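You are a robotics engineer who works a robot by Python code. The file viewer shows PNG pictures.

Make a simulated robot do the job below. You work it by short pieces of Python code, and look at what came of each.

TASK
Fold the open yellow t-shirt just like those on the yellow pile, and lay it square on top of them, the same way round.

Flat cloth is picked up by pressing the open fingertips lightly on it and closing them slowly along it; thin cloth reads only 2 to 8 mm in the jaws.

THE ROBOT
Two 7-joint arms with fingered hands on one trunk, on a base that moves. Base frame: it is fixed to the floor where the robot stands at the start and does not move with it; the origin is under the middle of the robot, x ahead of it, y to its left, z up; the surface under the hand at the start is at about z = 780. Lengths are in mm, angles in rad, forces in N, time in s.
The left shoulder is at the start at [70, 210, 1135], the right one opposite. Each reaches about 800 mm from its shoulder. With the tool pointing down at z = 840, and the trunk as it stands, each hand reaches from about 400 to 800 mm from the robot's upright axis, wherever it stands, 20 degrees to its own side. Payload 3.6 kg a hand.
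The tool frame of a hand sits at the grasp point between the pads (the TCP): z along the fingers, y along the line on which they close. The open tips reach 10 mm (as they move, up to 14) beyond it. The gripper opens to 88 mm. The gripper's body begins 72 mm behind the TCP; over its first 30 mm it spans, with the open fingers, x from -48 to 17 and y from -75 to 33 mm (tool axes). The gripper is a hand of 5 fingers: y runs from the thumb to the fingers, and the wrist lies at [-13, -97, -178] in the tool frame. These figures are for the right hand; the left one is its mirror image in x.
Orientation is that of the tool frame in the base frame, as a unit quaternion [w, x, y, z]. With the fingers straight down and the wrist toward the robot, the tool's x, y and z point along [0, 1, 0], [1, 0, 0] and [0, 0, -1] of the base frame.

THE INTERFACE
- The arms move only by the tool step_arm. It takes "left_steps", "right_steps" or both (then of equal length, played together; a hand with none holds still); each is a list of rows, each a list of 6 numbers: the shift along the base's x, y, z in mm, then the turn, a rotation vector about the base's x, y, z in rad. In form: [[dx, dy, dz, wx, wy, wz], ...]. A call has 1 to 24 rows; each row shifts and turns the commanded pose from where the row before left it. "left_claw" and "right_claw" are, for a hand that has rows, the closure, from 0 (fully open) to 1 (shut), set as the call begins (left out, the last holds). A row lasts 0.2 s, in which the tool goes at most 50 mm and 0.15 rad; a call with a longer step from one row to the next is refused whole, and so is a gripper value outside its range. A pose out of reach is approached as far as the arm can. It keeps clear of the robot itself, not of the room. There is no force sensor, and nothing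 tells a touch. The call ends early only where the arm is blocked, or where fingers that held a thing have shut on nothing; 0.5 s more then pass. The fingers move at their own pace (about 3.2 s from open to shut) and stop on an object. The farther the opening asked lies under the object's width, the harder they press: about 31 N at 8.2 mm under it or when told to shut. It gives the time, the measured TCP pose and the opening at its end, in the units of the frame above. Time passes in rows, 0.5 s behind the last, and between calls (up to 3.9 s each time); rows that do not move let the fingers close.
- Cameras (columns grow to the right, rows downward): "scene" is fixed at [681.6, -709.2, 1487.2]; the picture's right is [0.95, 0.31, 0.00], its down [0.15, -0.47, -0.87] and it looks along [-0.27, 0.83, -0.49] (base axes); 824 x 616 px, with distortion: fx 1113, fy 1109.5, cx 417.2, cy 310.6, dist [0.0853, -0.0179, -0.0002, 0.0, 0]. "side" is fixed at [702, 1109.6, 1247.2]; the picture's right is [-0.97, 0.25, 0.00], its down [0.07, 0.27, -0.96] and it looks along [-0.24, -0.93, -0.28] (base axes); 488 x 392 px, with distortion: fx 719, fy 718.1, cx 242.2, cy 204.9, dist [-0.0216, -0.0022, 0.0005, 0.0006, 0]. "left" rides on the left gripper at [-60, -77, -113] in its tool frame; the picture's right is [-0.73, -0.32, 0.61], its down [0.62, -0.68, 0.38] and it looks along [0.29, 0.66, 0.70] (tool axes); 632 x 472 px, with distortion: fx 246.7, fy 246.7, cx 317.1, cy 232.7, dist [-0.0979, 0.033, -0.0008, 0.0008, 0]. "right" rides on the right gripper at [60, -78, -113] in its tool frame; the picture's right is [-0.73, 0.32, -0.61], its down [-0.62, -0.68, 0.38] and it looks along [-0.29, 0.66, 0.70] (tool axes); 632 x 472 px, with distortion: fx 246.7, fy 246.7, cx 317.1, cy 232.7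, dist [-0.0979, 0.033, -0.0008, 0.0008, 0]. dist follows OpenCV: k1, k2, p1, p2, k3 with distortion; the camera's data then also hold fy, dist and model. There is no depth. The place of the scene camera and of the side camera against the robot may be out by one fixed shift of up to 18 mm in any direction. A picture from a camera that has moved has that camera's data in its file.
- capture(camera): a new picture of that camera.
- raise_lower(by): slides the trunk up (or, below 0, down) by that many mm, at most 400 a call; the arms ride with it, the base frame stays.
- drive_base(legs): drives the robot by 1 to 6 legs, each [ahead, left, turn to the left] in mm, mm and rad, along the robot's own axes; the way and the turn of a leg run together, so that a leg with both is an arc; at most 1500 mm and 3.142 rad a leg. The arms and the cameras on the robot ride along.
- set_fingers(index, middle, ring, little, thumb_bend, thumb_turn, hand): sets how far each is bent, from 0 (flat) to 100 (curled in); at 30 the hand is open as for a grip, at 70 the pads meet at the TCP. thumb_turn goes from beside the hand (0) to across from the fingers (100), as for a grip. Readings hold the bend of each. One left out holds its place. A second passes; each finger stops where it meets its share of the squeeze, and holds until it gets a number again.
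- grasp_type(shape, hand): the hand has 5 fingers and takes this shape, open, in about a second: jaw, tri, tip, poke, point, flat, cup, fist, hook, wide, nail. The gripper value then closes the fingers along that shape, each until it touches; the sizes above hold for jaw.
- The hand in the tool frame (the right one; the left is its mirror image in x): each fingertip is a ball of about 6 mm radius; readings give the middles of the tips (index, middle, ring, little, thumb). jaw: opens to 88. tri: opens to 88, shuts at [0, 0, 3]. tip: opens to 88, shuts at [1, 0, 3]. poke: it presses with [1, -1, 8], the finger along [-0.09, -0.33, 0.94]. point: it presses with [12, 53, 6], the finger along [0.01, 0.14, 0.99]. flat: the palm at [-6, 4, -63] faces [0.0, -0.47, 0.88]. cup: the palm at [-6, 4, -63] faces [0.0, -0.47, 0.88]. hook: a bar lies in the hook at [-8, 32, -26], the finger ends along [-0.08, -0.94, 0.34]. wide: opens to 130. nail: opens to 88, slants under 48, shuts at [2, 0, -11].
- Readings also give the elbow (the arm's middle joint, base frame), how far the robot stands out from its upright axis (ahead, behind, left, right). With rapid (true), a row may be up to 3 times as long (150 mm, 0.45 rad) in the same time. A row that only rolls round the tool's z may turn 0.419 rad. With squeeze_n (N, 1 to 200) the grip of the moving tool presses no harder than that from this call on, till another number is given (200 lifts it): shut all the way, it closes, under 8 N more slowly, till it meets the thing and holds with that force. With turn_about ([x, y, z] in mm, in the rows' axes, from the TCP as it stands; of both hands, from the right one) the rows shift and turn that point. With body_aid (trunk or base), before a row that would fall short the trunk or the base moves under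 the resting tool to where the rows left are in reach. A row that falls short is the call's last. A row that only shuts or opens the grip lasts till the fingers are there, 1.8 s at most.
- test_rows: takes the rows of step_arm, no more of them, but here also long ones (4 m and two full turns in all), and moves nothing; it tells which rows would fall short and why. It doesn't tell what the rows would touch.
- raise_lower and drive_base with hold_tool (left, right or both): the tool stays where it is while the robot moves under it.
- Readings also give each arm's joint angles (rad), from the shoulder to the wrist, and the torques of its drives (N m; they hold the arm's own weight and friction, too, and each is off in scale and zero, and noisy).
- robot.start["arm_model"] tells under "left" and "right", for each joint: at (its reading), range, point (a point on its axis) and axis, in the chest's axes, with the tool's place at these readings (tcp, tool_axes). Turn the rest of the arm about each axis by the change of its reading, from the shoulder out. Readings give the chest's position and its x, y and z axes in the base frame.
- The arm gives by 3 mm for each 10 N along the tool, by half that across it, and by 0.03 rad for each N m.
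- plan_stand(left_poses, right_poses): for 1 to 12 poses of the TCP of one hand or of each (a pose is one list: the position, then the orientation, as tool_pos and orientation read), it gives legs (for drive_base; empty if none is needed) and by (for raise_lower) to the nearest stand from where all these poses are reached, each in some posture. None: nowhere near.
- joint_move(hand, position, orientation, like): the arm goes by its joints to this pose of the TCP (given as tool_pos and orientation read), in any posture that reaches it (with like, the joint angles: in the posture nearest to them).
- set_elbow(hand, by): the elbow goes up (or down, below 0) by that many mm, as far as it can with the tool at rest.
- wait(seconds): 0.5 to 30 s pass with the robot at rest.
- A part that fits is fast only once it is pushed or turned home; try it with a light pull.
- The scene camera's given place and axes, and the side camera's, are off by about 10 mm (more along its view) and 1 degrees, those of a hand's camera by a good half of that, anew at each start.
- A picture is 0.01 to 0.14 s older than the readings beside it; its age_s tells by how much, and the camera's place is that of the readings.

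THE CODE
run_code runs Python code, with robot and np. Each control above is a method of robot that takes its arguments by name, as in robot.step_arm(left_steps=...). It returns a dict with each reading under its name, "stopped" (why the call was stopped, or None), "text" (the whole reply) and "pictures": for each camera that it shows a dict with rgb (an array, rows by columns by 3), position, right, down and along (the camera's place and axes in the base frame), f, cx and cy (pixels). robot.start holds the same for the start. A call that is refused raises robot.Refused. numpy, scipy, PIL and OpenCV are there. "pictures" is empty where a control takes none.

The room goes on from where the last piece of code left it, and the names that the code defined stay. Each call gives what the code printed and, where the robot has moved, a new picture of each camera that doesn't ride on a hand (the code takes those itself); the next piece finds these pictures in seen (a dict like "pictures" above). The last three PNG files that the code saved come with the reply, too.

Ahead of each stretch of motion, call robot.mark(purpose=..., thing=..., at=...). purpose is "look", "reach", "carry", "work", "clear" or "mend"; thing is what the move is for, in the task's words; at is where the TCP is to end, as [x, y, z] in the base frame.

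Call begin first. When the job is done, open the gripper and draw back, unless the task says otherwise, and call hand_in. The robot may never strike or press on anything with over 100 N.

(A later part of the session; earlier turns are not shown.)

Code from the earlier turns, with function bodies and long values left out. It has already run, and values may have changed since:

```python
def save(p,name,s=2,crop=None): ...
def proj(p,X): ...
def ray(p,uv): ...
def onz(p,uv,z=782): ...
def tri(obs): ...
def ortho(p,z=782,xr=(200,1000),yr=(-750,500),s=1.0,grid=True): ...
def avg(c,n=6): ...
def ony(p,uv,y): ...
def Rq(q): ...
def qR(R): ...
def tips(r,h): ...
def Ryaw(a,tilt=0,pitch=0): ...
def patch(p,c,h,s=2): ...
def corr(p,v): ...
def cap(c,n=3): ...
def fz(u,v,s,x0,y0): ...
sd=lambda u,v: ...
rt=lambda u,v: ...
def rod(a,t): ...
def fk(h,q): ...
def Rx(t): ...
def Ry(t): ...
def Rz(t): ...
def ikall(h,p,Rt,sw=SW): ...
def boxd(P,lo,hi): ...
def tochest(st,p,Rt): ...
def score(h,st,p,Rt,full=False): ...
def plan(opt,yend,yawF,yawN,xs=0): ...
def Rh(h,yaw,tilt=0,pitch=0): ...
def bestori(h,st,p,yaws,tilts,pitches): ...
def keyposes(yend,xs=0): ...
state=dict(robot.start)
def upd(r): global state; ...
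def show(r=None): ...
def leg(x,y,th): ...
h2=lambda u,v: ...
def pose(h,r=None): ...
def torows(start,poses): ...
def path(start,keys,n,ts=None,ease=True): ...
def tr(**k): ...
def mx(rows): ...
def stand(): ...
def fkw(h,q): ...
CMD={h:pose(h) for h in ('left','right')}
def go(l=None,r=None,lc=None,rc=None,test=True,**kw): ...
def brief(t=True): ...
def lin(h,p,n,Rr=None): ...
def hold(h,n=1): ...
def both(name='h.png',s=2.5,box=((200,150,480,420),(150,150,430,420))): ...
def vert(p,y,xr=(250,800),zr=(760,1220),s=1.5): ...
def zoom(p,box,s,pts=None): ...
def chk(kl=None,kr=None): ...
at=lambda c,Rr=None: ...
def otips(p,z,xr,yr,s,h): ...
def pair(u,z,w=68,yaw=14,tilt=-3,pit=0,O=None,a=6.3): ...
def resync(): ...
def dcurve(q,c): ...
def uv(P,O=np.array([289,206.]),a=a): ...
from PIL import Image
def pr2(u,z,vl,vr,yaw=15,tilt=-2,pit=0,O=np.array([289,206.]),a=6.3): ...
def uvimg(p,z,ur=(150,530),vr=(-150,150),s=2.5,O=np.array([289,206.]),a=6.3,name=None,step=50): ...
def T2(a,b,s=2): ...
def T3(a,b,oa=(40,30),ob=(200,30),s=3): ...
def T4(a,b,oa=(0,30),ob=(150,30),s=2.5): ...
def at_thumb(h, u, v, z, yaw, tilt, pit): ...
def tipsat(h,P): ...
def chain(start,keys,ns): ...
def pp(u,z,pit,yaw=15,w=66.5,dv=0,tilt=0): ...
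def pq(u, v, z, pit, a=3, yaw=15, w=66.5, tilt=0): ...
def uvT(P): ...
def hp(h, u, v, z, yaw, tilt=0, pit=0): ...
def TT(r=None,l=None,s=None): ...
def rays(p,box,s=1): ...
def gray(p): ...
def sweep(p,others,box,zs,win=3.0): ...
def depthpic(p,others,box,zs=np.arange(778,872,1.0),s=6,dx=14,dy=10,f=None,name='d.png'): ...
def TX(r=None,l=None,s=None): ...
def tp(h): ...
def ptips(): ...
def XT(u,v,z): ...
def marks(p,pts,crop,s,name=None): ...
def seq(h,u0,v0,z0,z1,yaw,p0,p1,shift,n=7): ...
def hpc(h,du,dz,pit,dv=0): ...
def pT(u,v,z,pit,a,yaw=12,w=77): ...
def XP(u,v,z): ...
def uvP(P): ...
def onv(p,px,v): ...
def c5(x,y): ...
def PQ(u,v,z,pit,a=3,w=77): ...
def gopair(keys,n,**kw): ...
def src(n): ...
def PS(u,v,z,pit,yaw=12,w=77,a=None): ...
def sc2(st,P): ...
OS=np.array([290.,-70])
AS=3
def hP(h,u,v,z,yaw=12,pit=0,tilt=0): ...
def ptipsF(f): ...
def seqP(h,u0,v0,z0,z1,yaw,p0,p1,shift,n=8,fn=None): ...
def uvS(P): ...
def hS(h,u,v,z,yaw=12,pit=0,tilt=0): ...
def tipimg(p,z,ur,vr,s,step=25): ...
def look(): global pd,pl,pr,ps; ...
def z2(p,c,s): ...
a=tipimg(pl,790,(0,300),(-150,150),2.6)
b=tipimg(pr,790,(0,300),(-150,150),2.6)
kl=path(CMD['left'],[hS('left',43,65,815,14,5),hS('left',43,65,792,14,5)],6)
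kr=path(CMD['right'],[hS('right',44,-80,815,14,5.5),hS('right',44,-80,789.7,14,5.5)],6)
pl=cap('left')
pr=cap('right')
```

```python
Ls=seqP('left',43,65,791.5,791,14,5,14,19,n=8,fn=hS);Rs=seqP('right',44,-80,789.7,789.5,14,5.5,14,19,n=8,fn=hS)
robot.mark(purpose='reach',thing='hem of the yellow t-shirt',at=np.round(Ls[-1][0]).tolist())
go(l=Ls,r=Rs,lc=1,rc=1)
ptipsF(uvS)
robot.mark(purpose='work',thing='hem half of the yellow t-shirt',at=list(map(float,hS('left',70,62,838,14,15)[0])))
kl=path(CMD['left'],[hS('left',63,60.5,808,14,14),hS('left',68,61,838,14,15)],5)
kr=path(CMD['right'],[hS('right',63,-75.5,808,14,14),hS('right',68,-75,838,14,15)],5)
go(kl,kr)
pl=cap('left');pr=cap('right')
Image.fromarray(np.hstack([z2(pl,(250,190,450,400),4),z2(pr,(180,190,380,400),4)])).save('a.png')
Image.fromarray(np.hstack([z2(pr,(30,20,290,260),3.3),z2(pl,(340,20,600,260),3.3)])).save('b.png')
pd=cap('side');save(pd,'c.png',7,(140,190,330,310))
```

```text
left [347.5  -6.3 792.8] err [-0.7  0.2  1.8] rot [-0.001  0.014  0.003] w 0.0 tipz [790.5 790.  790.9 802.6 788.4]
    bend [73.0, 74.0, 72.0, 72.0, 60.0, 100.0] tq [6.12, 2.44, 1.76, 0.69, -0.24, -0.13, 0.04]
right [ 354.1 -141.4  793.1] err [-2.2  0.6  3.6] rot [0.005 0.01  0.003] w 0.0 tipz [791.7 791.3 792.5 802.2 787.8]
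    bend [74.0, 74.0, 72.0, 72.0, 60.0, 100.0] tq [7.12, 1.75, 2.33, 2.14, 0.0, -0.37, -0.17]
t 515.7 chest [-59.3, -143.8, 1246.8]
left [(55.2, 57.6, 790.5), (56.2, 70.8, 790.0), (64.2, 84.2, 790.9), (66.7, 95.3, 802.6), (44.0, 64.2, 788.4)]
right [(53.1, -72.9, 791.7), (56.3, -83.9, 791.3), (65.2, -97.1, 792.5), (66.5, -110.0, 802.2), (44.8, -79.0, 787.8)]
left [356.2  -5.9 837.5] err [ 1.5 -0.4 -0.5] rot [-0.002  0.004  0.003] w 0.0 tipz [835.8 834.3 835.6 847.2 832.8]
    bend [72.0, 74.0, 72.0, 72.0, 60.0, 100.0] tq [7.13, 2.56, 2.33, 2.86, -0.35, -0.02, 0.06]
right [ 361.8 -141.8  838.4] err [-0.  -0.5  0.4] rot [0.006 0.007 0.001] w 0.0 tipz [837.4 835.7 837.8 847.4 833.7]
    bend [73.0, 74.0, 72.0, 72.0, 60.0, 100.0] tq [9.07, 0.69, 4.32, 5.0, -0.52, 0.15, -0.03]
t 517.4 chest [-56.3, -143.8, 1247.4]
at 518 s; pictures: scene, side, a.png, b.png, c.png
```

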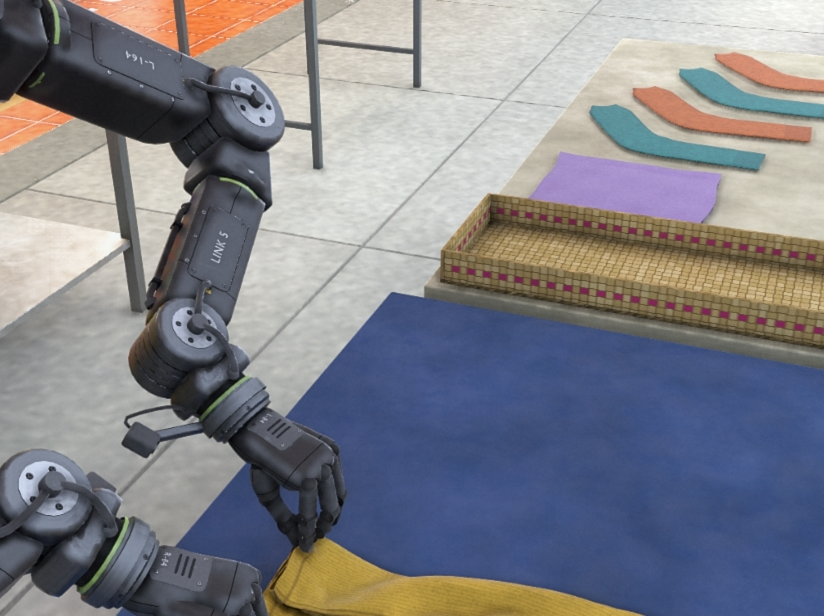

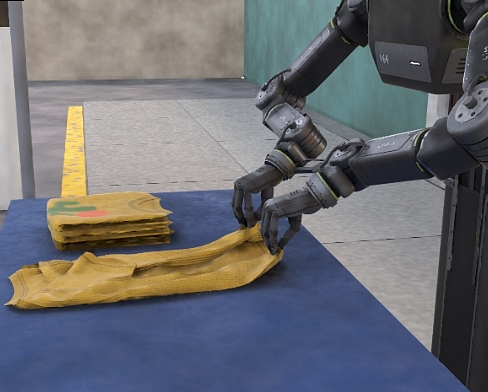

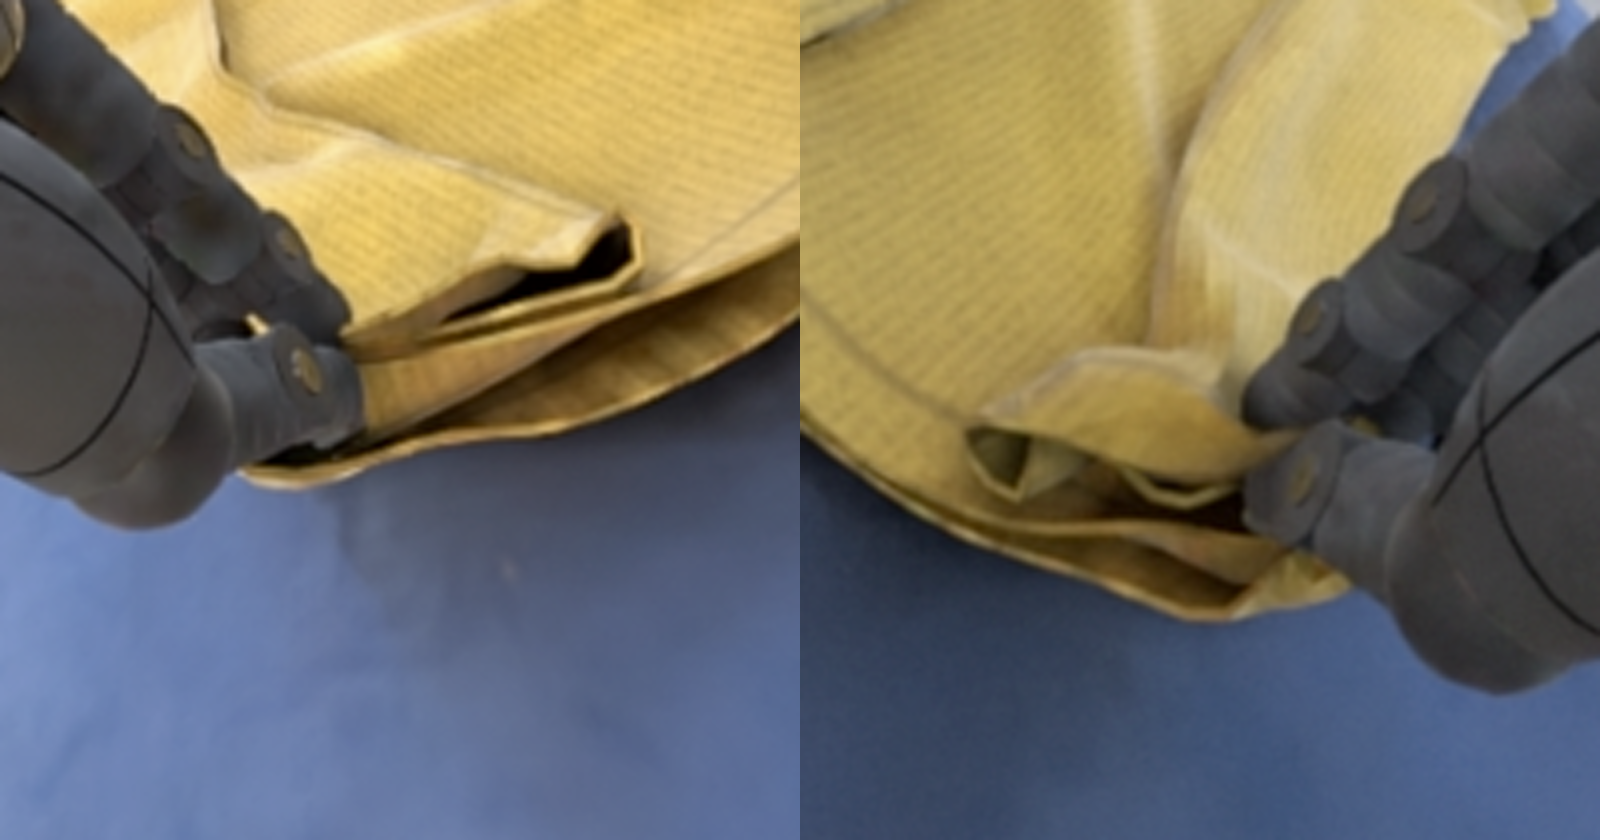

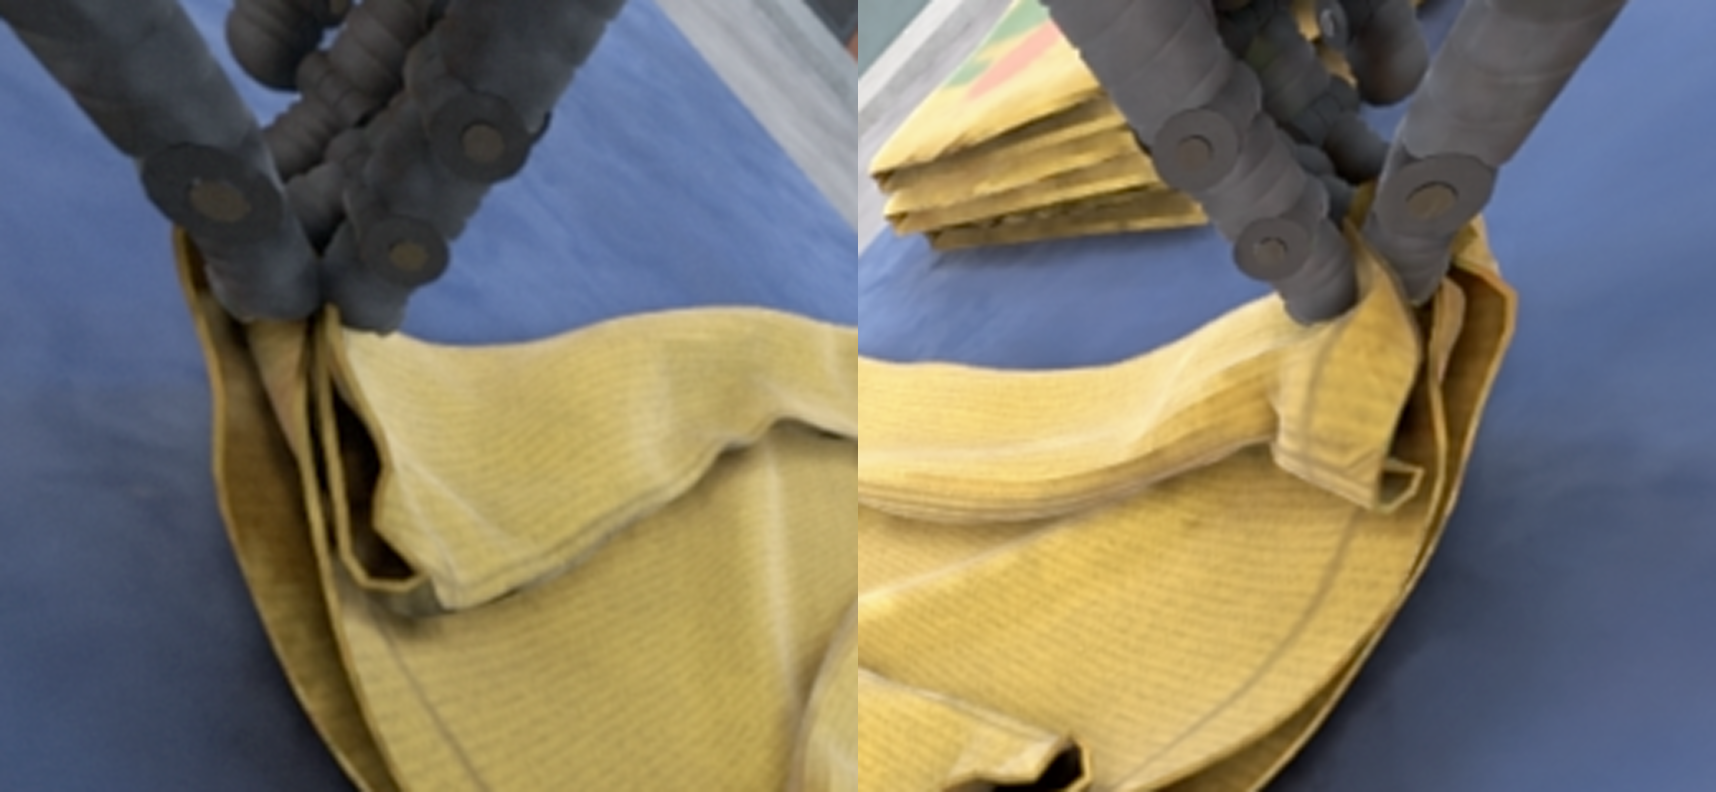

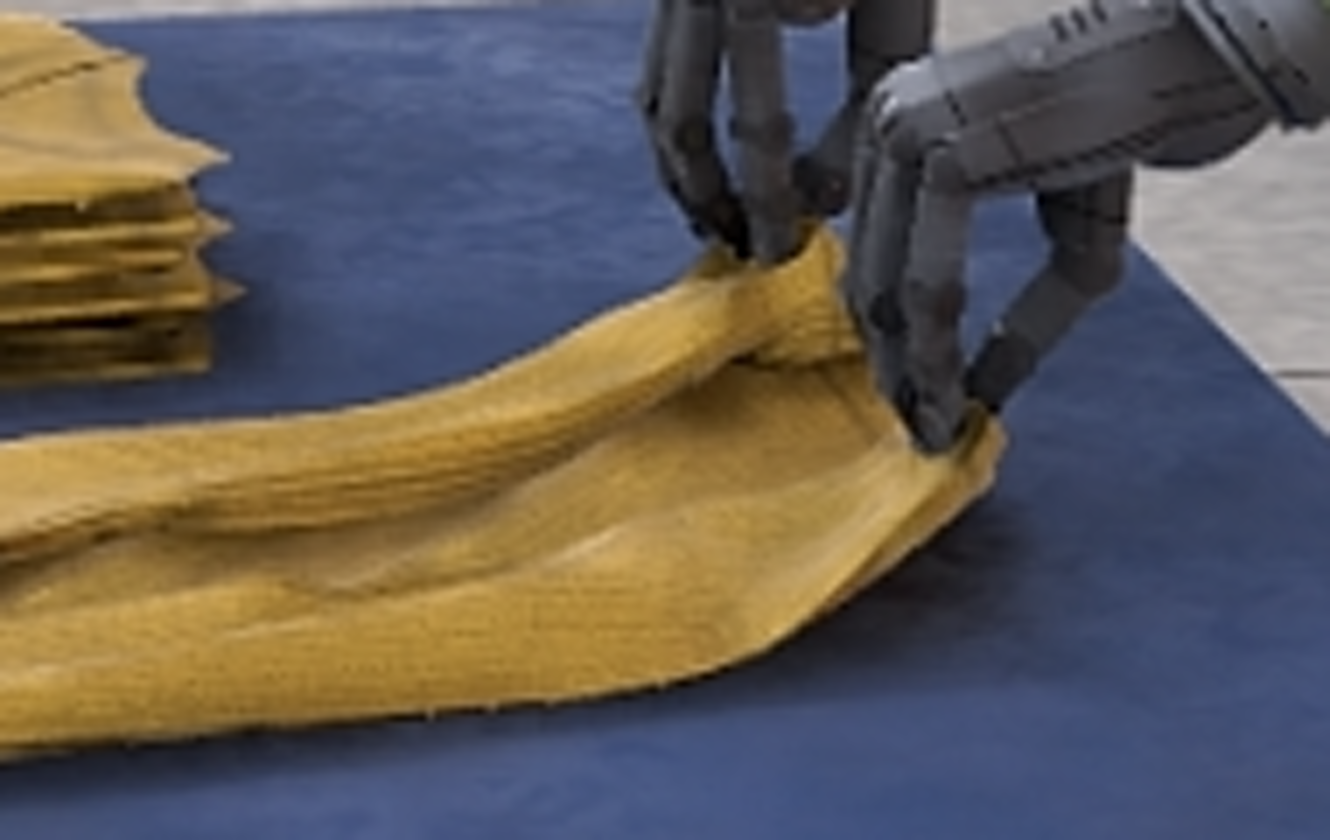

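```python
def HH(u,z,pit,vl,vr,yaw=14): return (hS('left',u,vl,z,yaw,pit),hS('right',u,vr,z,yaw,pit))
keys=[HH(104,888,18,66,-76),HH(160,942,21,71,-75),HH(196,953,22,73,-74)]
print(chk(path(CMD['left'],[k[0] for k in keys],10),path(CMD['right'],[k[1] for k in keys],10)))
for lift in (113,80,50):
    st=(105,-135,3,lift)
    print(lift,[sc2(st,k) for k in [HH(358,953,22,73,-74),HH(440,890,20,76,-72),HH(480,830,16,76,-70),HH(505,805,8,76,-70),HH(480,793,-6,72,-66,12)]])
```

```text
every row is in reach
113 [(0.5, 0.34), (0.78, 0.58), (0.57, 0.38), (0.14, -1.0), (0.04, -1.0)]
80 [(0.44, 0.34), (0.74, 0.59), (0.68, 0.48), (0.29, 0.09), (0.19, -0.04)]
50 [(0.4, 0.34), (0.7, 0.57), (0.71, 0.52), (0.41, 0.21), (0.3, 0.07)]
at 518 s; pictures: scene, side
```

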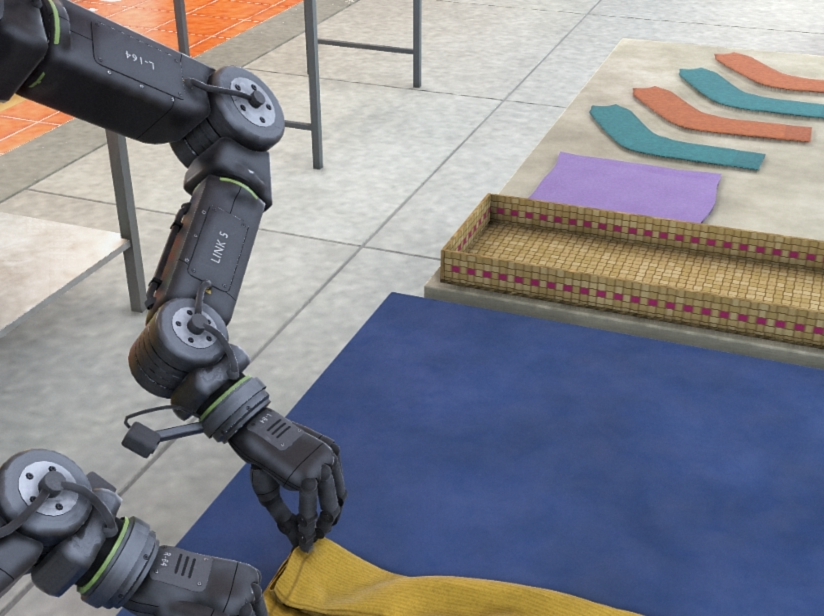

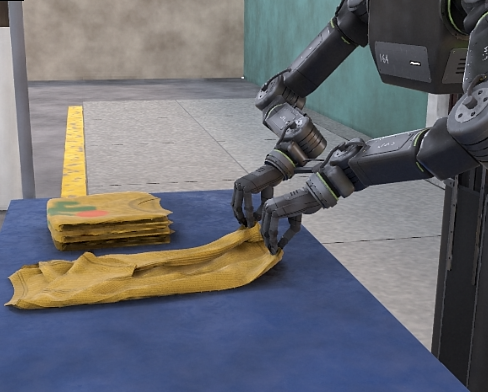

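```python
print([ (k,state[k]) for k in state if 'out' in k or 'ahead' in k])
carry=[HH(482,793,-6,72,-66,12),HH(470,845,2,72,-66,12),HH(430,905,10,72,-66,12),HH(370,965,17,72,-66,12),HH(340,1030,22,72,-66,12),
       PQ(190,130,1062,24,3,69),PQ(215,4,1060,24,3,69),PQ(158,3,1010,22,3,69),PQ(76,1,960,18,3,69),PQ(40,-2,888,15,3,69),PQ(20,-2,858,12,3,69)]
res=[]
for x in (90,110):
  for y in (-200,-170,-140,-110):
    for hd in (-8,-3,3):
      for lift in (30,55,80):
        st=(x,y,hd,lift); s=[sc2(st,k) for k in carry]; res.append((min(min(a) for a in s),st,s))
res.sort(key=lambda r:-r[0])
for r in res[:8]: print(r)
```

```text
[("left joints allow a turn about the tool's z of", [5.061, -0.349]), ("right joints allow a turn about the tool's z of", [0.873, -1.571]), ('stands out', [450.0, 270.0, 490.0, 410.0])]
(0.1, (110, -140, 3, 30), [(0.4, 0.15), (0.7, 0.5), (0.61, 0.54), (0.42, 0.38), (0.24, 0.33), (0.42, 0.4), (0.3, 0.57), (0.27, 0.37), (0.16, 0.13), (0.11, 0.13), (0.1, 0.13)])
(0.07, (90, -110, 3, 30), [(0.19, 0.07), (0.63, 0.53), (0.6, 0.57), (0.48, 0.42), (0.33, 0.37), (0.45, 0.48), (0.27, 0.69), (0.25, 0.48), (0.16, 0.24), (0.12, 0.23), (0.1, 0.24)])
(0.06, (110, -140, 3, 55), [(0.31, 0.06), (0.69, 0.48), (0.63, 0.53), (0.45, 0.37), (0.25, 0.31), (0.41, 0.4), (0.3, 0.57), (0.26, 0.38), (0.18, 0.16), (0.1, 0.18), (0.1, 0.19)])
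(0.06, (110, -110, 3, 30), [(0.38, 0.25), (0.67, 0.56), (0.58, 0.52), (0.44, 0.41), (0.25, 0.33), (0.4, 0.4), (0.26, 0.61), (0.21, 0.4), (0.14, 0.18), (0.07, 0.17), (0.06, 0.18)])
(0.06, (110, -110, 3, 55), [(0.29, 0.16), (0.65, 0.54), (0.58, 0.54), (0.44, 0.4), (0.26, 0.33), (0.38, 0.39), (0.27, 0.61), (0.22, 0.42), (0.13, 0.2), (0.07, 0.22), (0.06, 0.23)])
(0.06, (110, -110, 3, 80), [(0.2, 0.06), (0.63, 0.51), (0.61, 0.56), (0.45, 0.38), (0.27, 0.31), (0.37, 0.4), (0.27, 0.61), (0.23, 0.43), (0.12, 0.23), (0.07, 0.27), (0.07, 0.29)])
(0.03, (110, -170, 3, 30), [(0.4, 0.03), (0.73, 0.43), (0.66, 0.53), (0.42, 0.4), (0.24, 0.36), (0.42, 0.42), (0.36, 0.55), (0.29, 0.34), (0.2, 0.1), (0.16, 0.09), (0.15, 0.1)])
(0.02, (110, -110, -3, 30), [(0.59, 0.02), (0.65, 0.43), (0.54, 0.56), (0.35, 0.46), (0.17, 0.41), (0.35, 0.49), (0.29, 0.69), (0.25, 0.48), (0.16, 0.24), (0.11, 0.23), (0.08, 0.23)])
at 518 s; pictures: none, as the robot has not moved
```

```python
robot.mark(purpose='work',thing='hem half of the yellow t-shirt',at=list(map(float,hS('left',445,76,885,14,20)[0])))
gopair(keys,10)
lg=leg(110,-137,3); print(lg)
r=robot.drive_base(legs=[lg]); upd(r); print(r['stopped']); resync(); show()
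print([np.round(np.r_[uvS(CMD[h][0]),CMD[h][0][2]],1).tolist() for h in ('left','right')])
keys=[HH(405,925,22,75,-72),HH(440,885,21,77,-71)]
gopair(keys,7)
upd(robot.raise_lower(by=-78,hold_tool='both')); resync(); brief()
look()
a=tipimg(pl,794,(240,540),(-150,150),2.6); b=tipimg(pr,794,(240,540),(-150,150),2.6)
Image.fromarray(np.hstack([a,b])).save('a.png')
```

```text
left [483.6  12.8 952. ] err [ 1.7 -0.4 -1. ] rot [-0.001  0.005  0.001] w 0.0 tipz [950.  948.2 949.9 961.3 946.7]
    bend [72.0, 74.0, 72.0, 72.0, 61.0, 100.0] tq [9.38, 1.61, 3.37, 1.86, -0.41, 0.18, 0.12]
right [ 490.  -133.4  953.5] err [0.4 0.2 0.5] rot [0.004 0.008 0.002] w 0.0 tipz [951.8 950.3 952.9 962.1 949. ]
    bend [73.0, 73.0, 72.0, 72.0, 60.0, 100.0] tq [12.72, -0.33, 5.73, 3.31, -0.61, 0.22, 0.04]
t 521.0 chest [-55.4, -143.7, 1247.3]
[168.6811078693475, -2.940042171389816, -0.0006401224401701086]
None
left [648.7, 18.9, 951.3] [0.146, 0.757, 0.625, 0.119] w 0.0 q [1.087, 0.88, -1.546, 2.011, 0.115, -0.923, 1.377] elbow [344.0, 304.0, 1147.0]
right [654.8, -127.2, 952.7] [0.109, 0.583, 0.79, 0.154] w 0.0 q [0.901, 0.538, -1.328, 1.915, 0.061, -1.159, 1.223] elbow [416.0, -465.0, 1080.0]
t 523.1 base [104.0, -141.3, 0.051] chest [109.7, -137.6, 1247.3]
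[[362.9, 70.0, 951.3], [362.6, -76.3, 951.8]]
left [723.8  29.6 886.3] err [-1.6 -0.3  1.3] rot [ 0.002 -0.004  0.001] w 0.0 tipz [884.3 882.6 884.3 895.8 881.1]
    bend [72.0, 74.0, 72.0, 72.0, 61.0, 100.0] tq [11.55, 1.94, 3.52, 1.83, -0.24, 0.16, 0.08]
right [ 730.7 -117.9  886.2] err [-2.4 -0.   1.2] rot [0.006 0.001 0.003] w 0.0 tipz [884.5 883.1 885.6 894.9 881.9]
    bend [73.0, 73.0, 72.0, 72.0, 60.0, 100.0] tq [14.83, -0.85, 5.63, 2.84, -0.36, 0.19, 0.04]
t 525.9 chest [109.0, -137.5, 1248.0]
left [724.1  29.6 886.5] err [0. 0. 0.] rot [0. 0. 0.] w 0.0 tipz [884.5 882.8 884.5 896.  881.3]
    bend [72.0, 74.0, 72.0, 72.0, 61.0, 100.0] tq [10.77, 1.6, 3.93, 1.07, -0.28, 0.26, 0.07]
right [ 731.3 -117.4  887. ] err [-1.3  0.   0.9] rot [0.002 0.005 0.002] w 0.0 tipz [885.3 883.9 886.4 895.7 882.7]
    bend [73.0, 73.0, 72.0, 72.0, 60.0, 100.0] tq [15.08, 0.26, 5.74, 3.29, -0.39, 0.32, 0.01]
t 527.7 chest [109.0, -137.5, 1169.2]
at 528 s; pictures: scene, side, b.png, c.png, a.png
```

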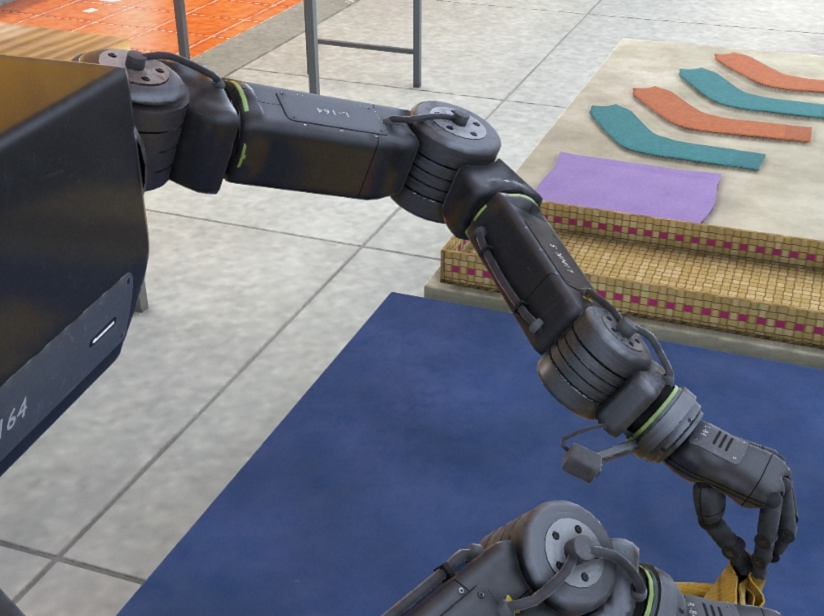

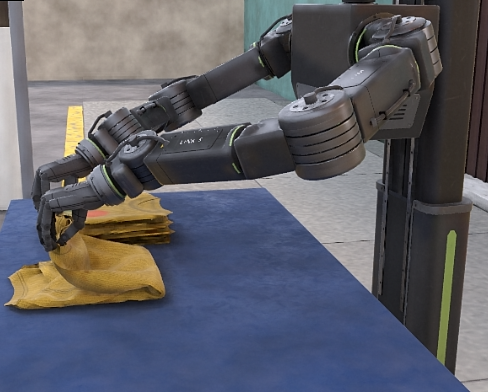

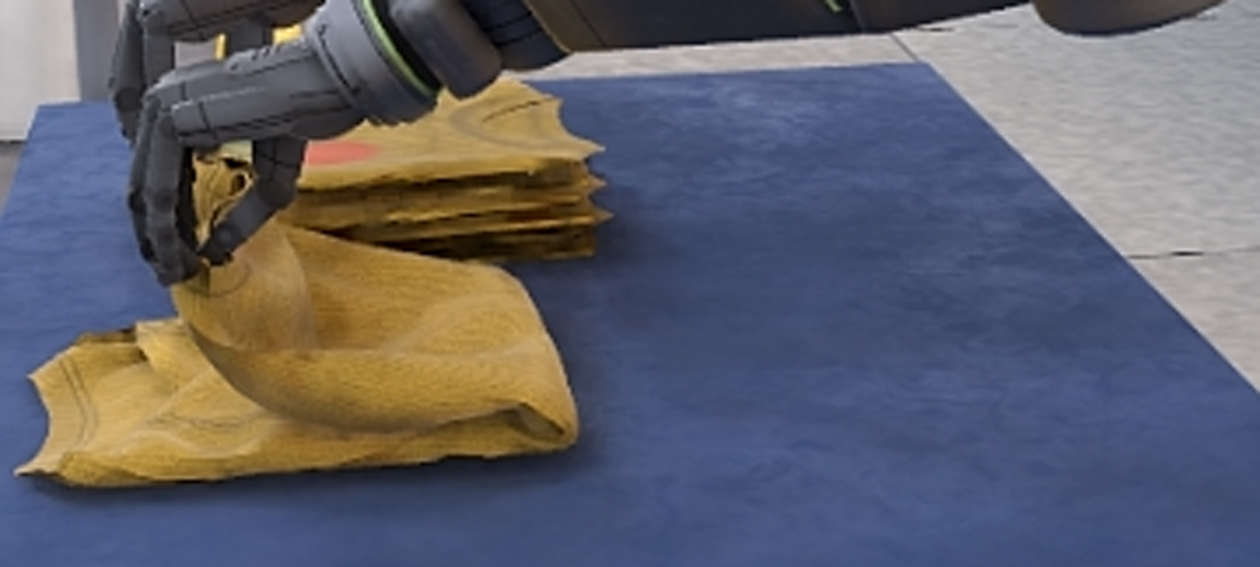

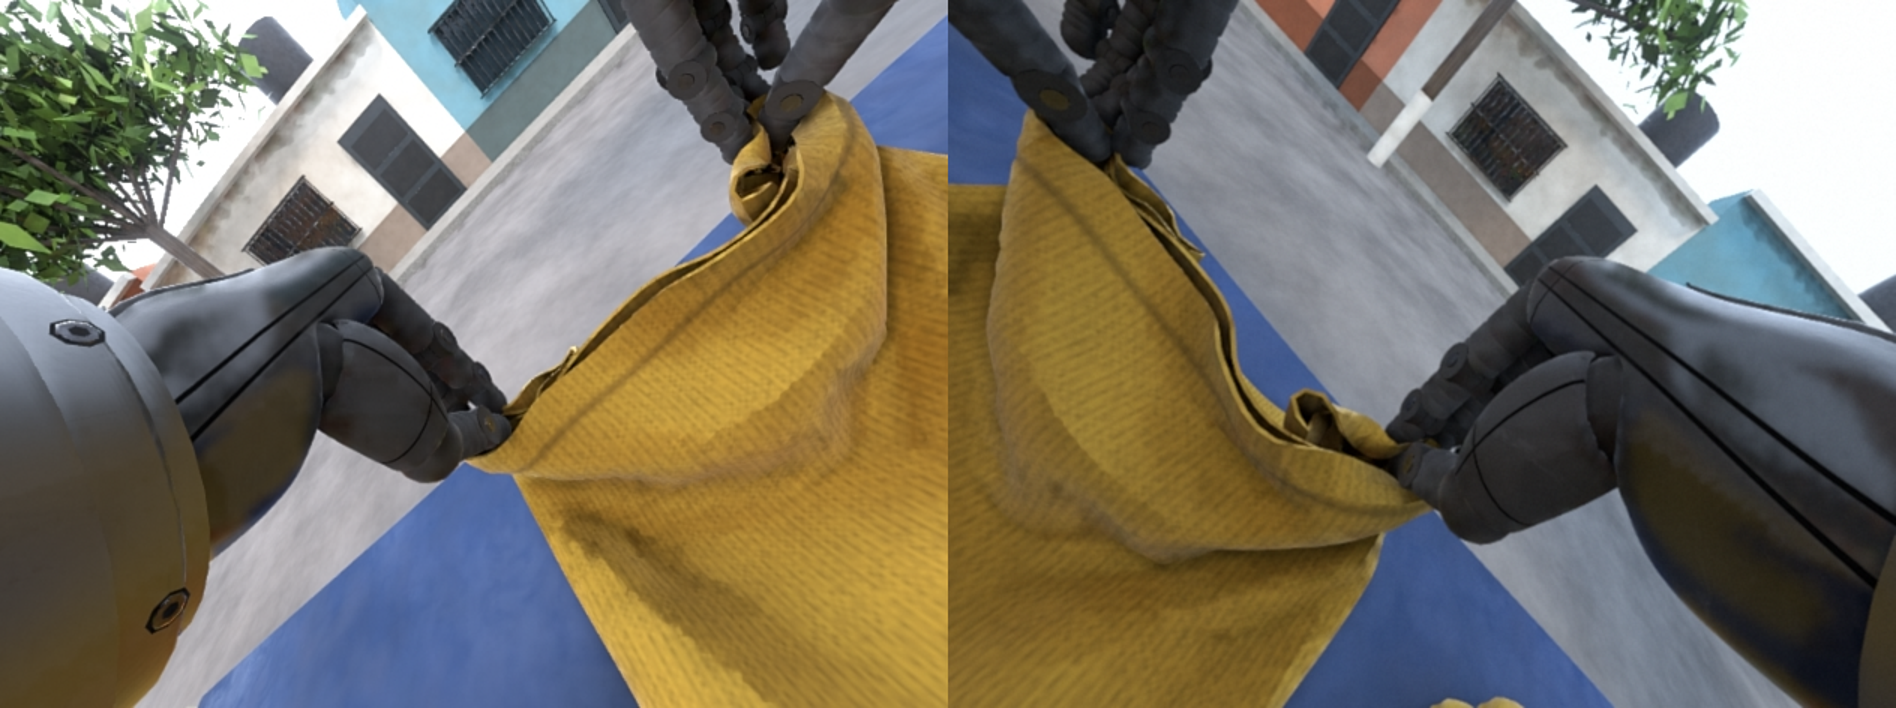

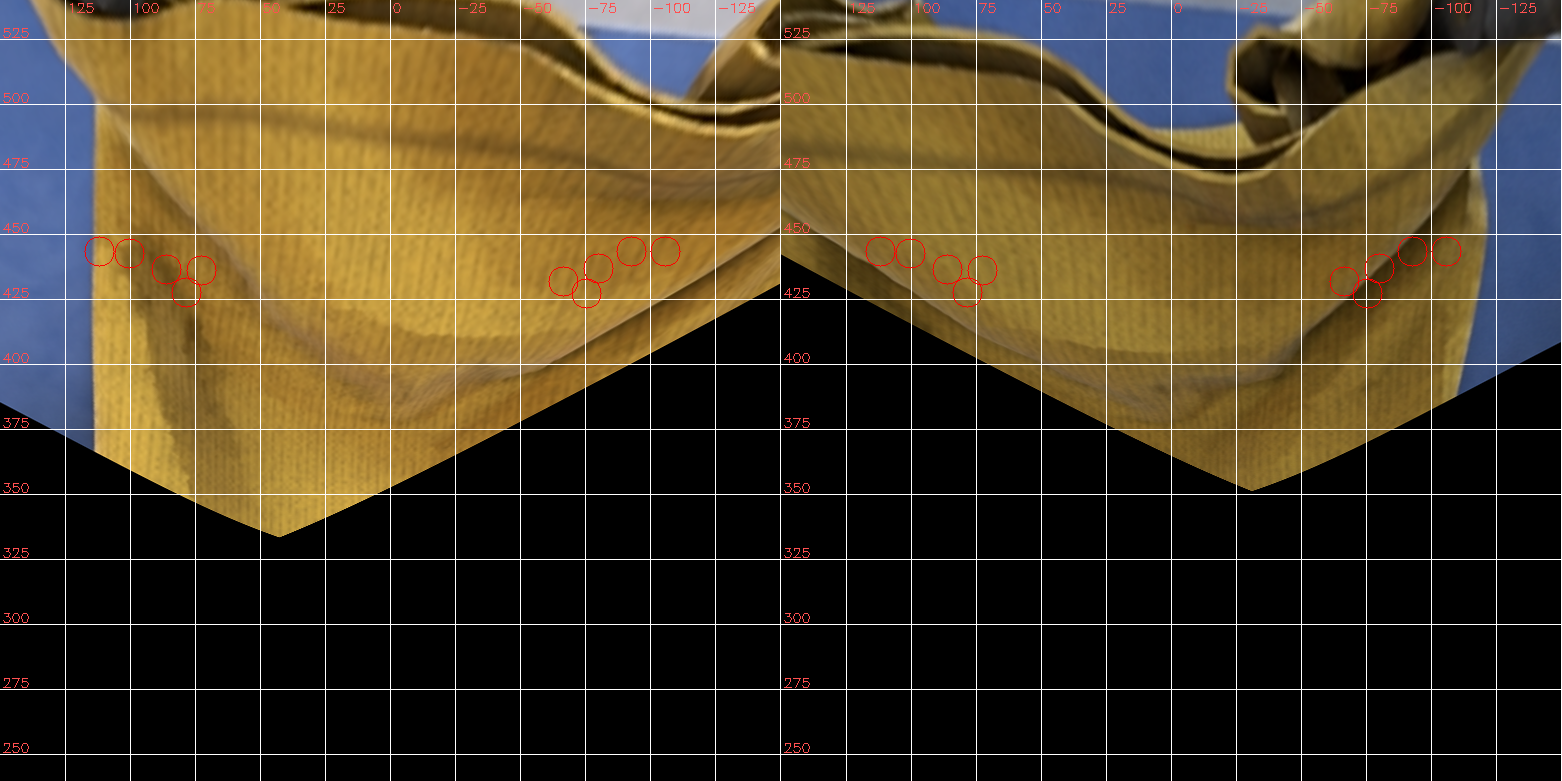

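```python
def onvS(p,px,v):
    d=ray(p,[px])[0];o=np.array(p['position']);ar=np.radians(AS);ev=np.array([-np.sin(ar),np.cos(ar),0])
    t=(v-(o-np.r_[OS,0])@ev)/(d@ev);X=o+t*d;return np.round([uvS(X)[0],X[2]],1)
f35=lambda x,y:(x/3.5-0.36,170+y/3.5-0.36)
for nm,(x,y),v in [('foldL',(578,428),98),('foldR',(515,280),-88),('foldMid',(548,345),0),('collar tip L',(15,473),58),('shoulder L',(65,482),95),('collar tip R',(28,376),-48),('shoulder R',(75,340),-82)]:
    print(nm,onvS(pd,f35(x,y),v))
save(pd,'a.png',8,(0,200,190,320))
```

```text
foldL [266.4 790.4]
foldR [261.3 798.4]
foldMid [261.  794.3]
collar tip L [515.8 783.4]
shoulder L [494.  792.1]
collar tip R [509.2 788.6]
shoulder R [486.1 792.2]
at 528 s; pictures: a.png
```

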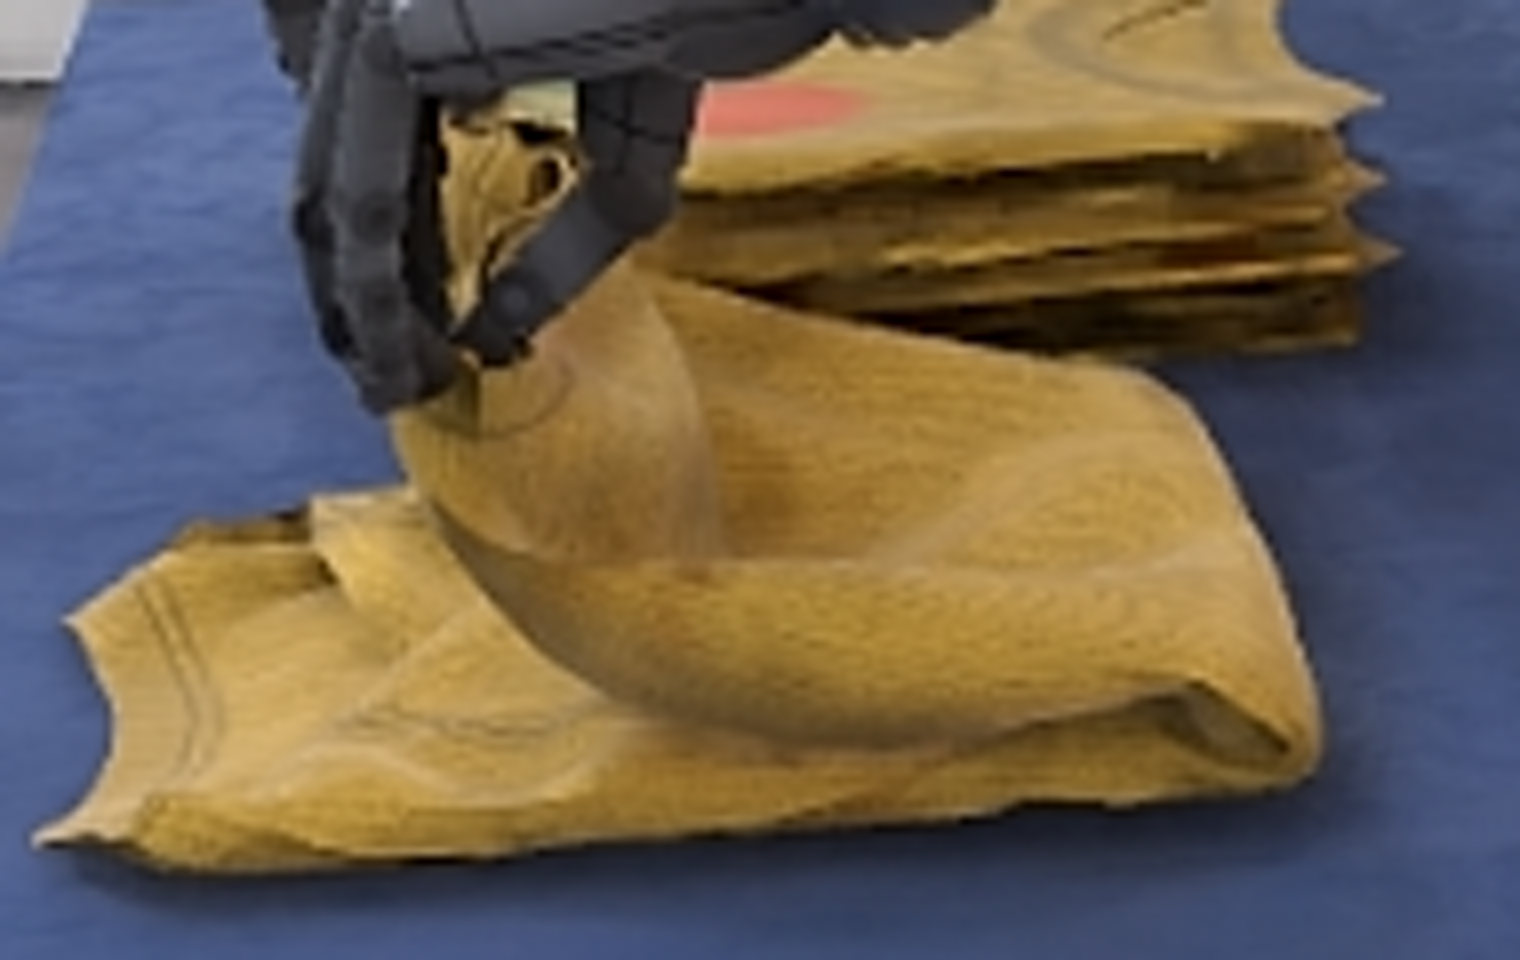

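```python
keys=[HH(470,855,20,75,-69),HH(490,826,17,70,-64)]
robot.mark(purpose='work',thing='hem half of the yellow t-shirt',at=list(map(float,keys[-1][0][0])))
gopair(keys,7)
look()
a=tipimg(pl,806,(340,540),(-150,150),2.8); b=tipimg(pr,806,(340,540),(-150,150),2.8)
Image.fromarray(np.hstack([a,b])).save('a.png')
save(pd,'b.png',8,(0,200,190,320))
```

```text
left [776.1  25.9 825.6] err [ 0.4  0.4 -0.4] rot [-0.006  0.001 -0.001] w 0.0 tipz [823.8 822.2 823.6 835.1 821.3]
    bend [72.0, 74.0, 72.0, 72.0, 61.0, 100.0] tq [12.93, 0.7, 3.4, 0.68, -0.26, 0.42, 0.06]
right [ 780.9 -109.1  826.5] err [-1.8 -0.8  0.5] rot [-0.003  0.012 -0.001] w 0.0 tipz [825.3 823.8 826.1 835.7 823.2]
    bend [73.0, 73.0, 72.0, 72.0, 60.0, 100.0] tq [16.03, -1.33, 4.76, 2.85, -0.4, 0.28, 0.01]
t 529.5 chest [109.3, -137.5, 1169.4]
at 530 s; pictures: scene, side, c.png, a.png, b.png
```

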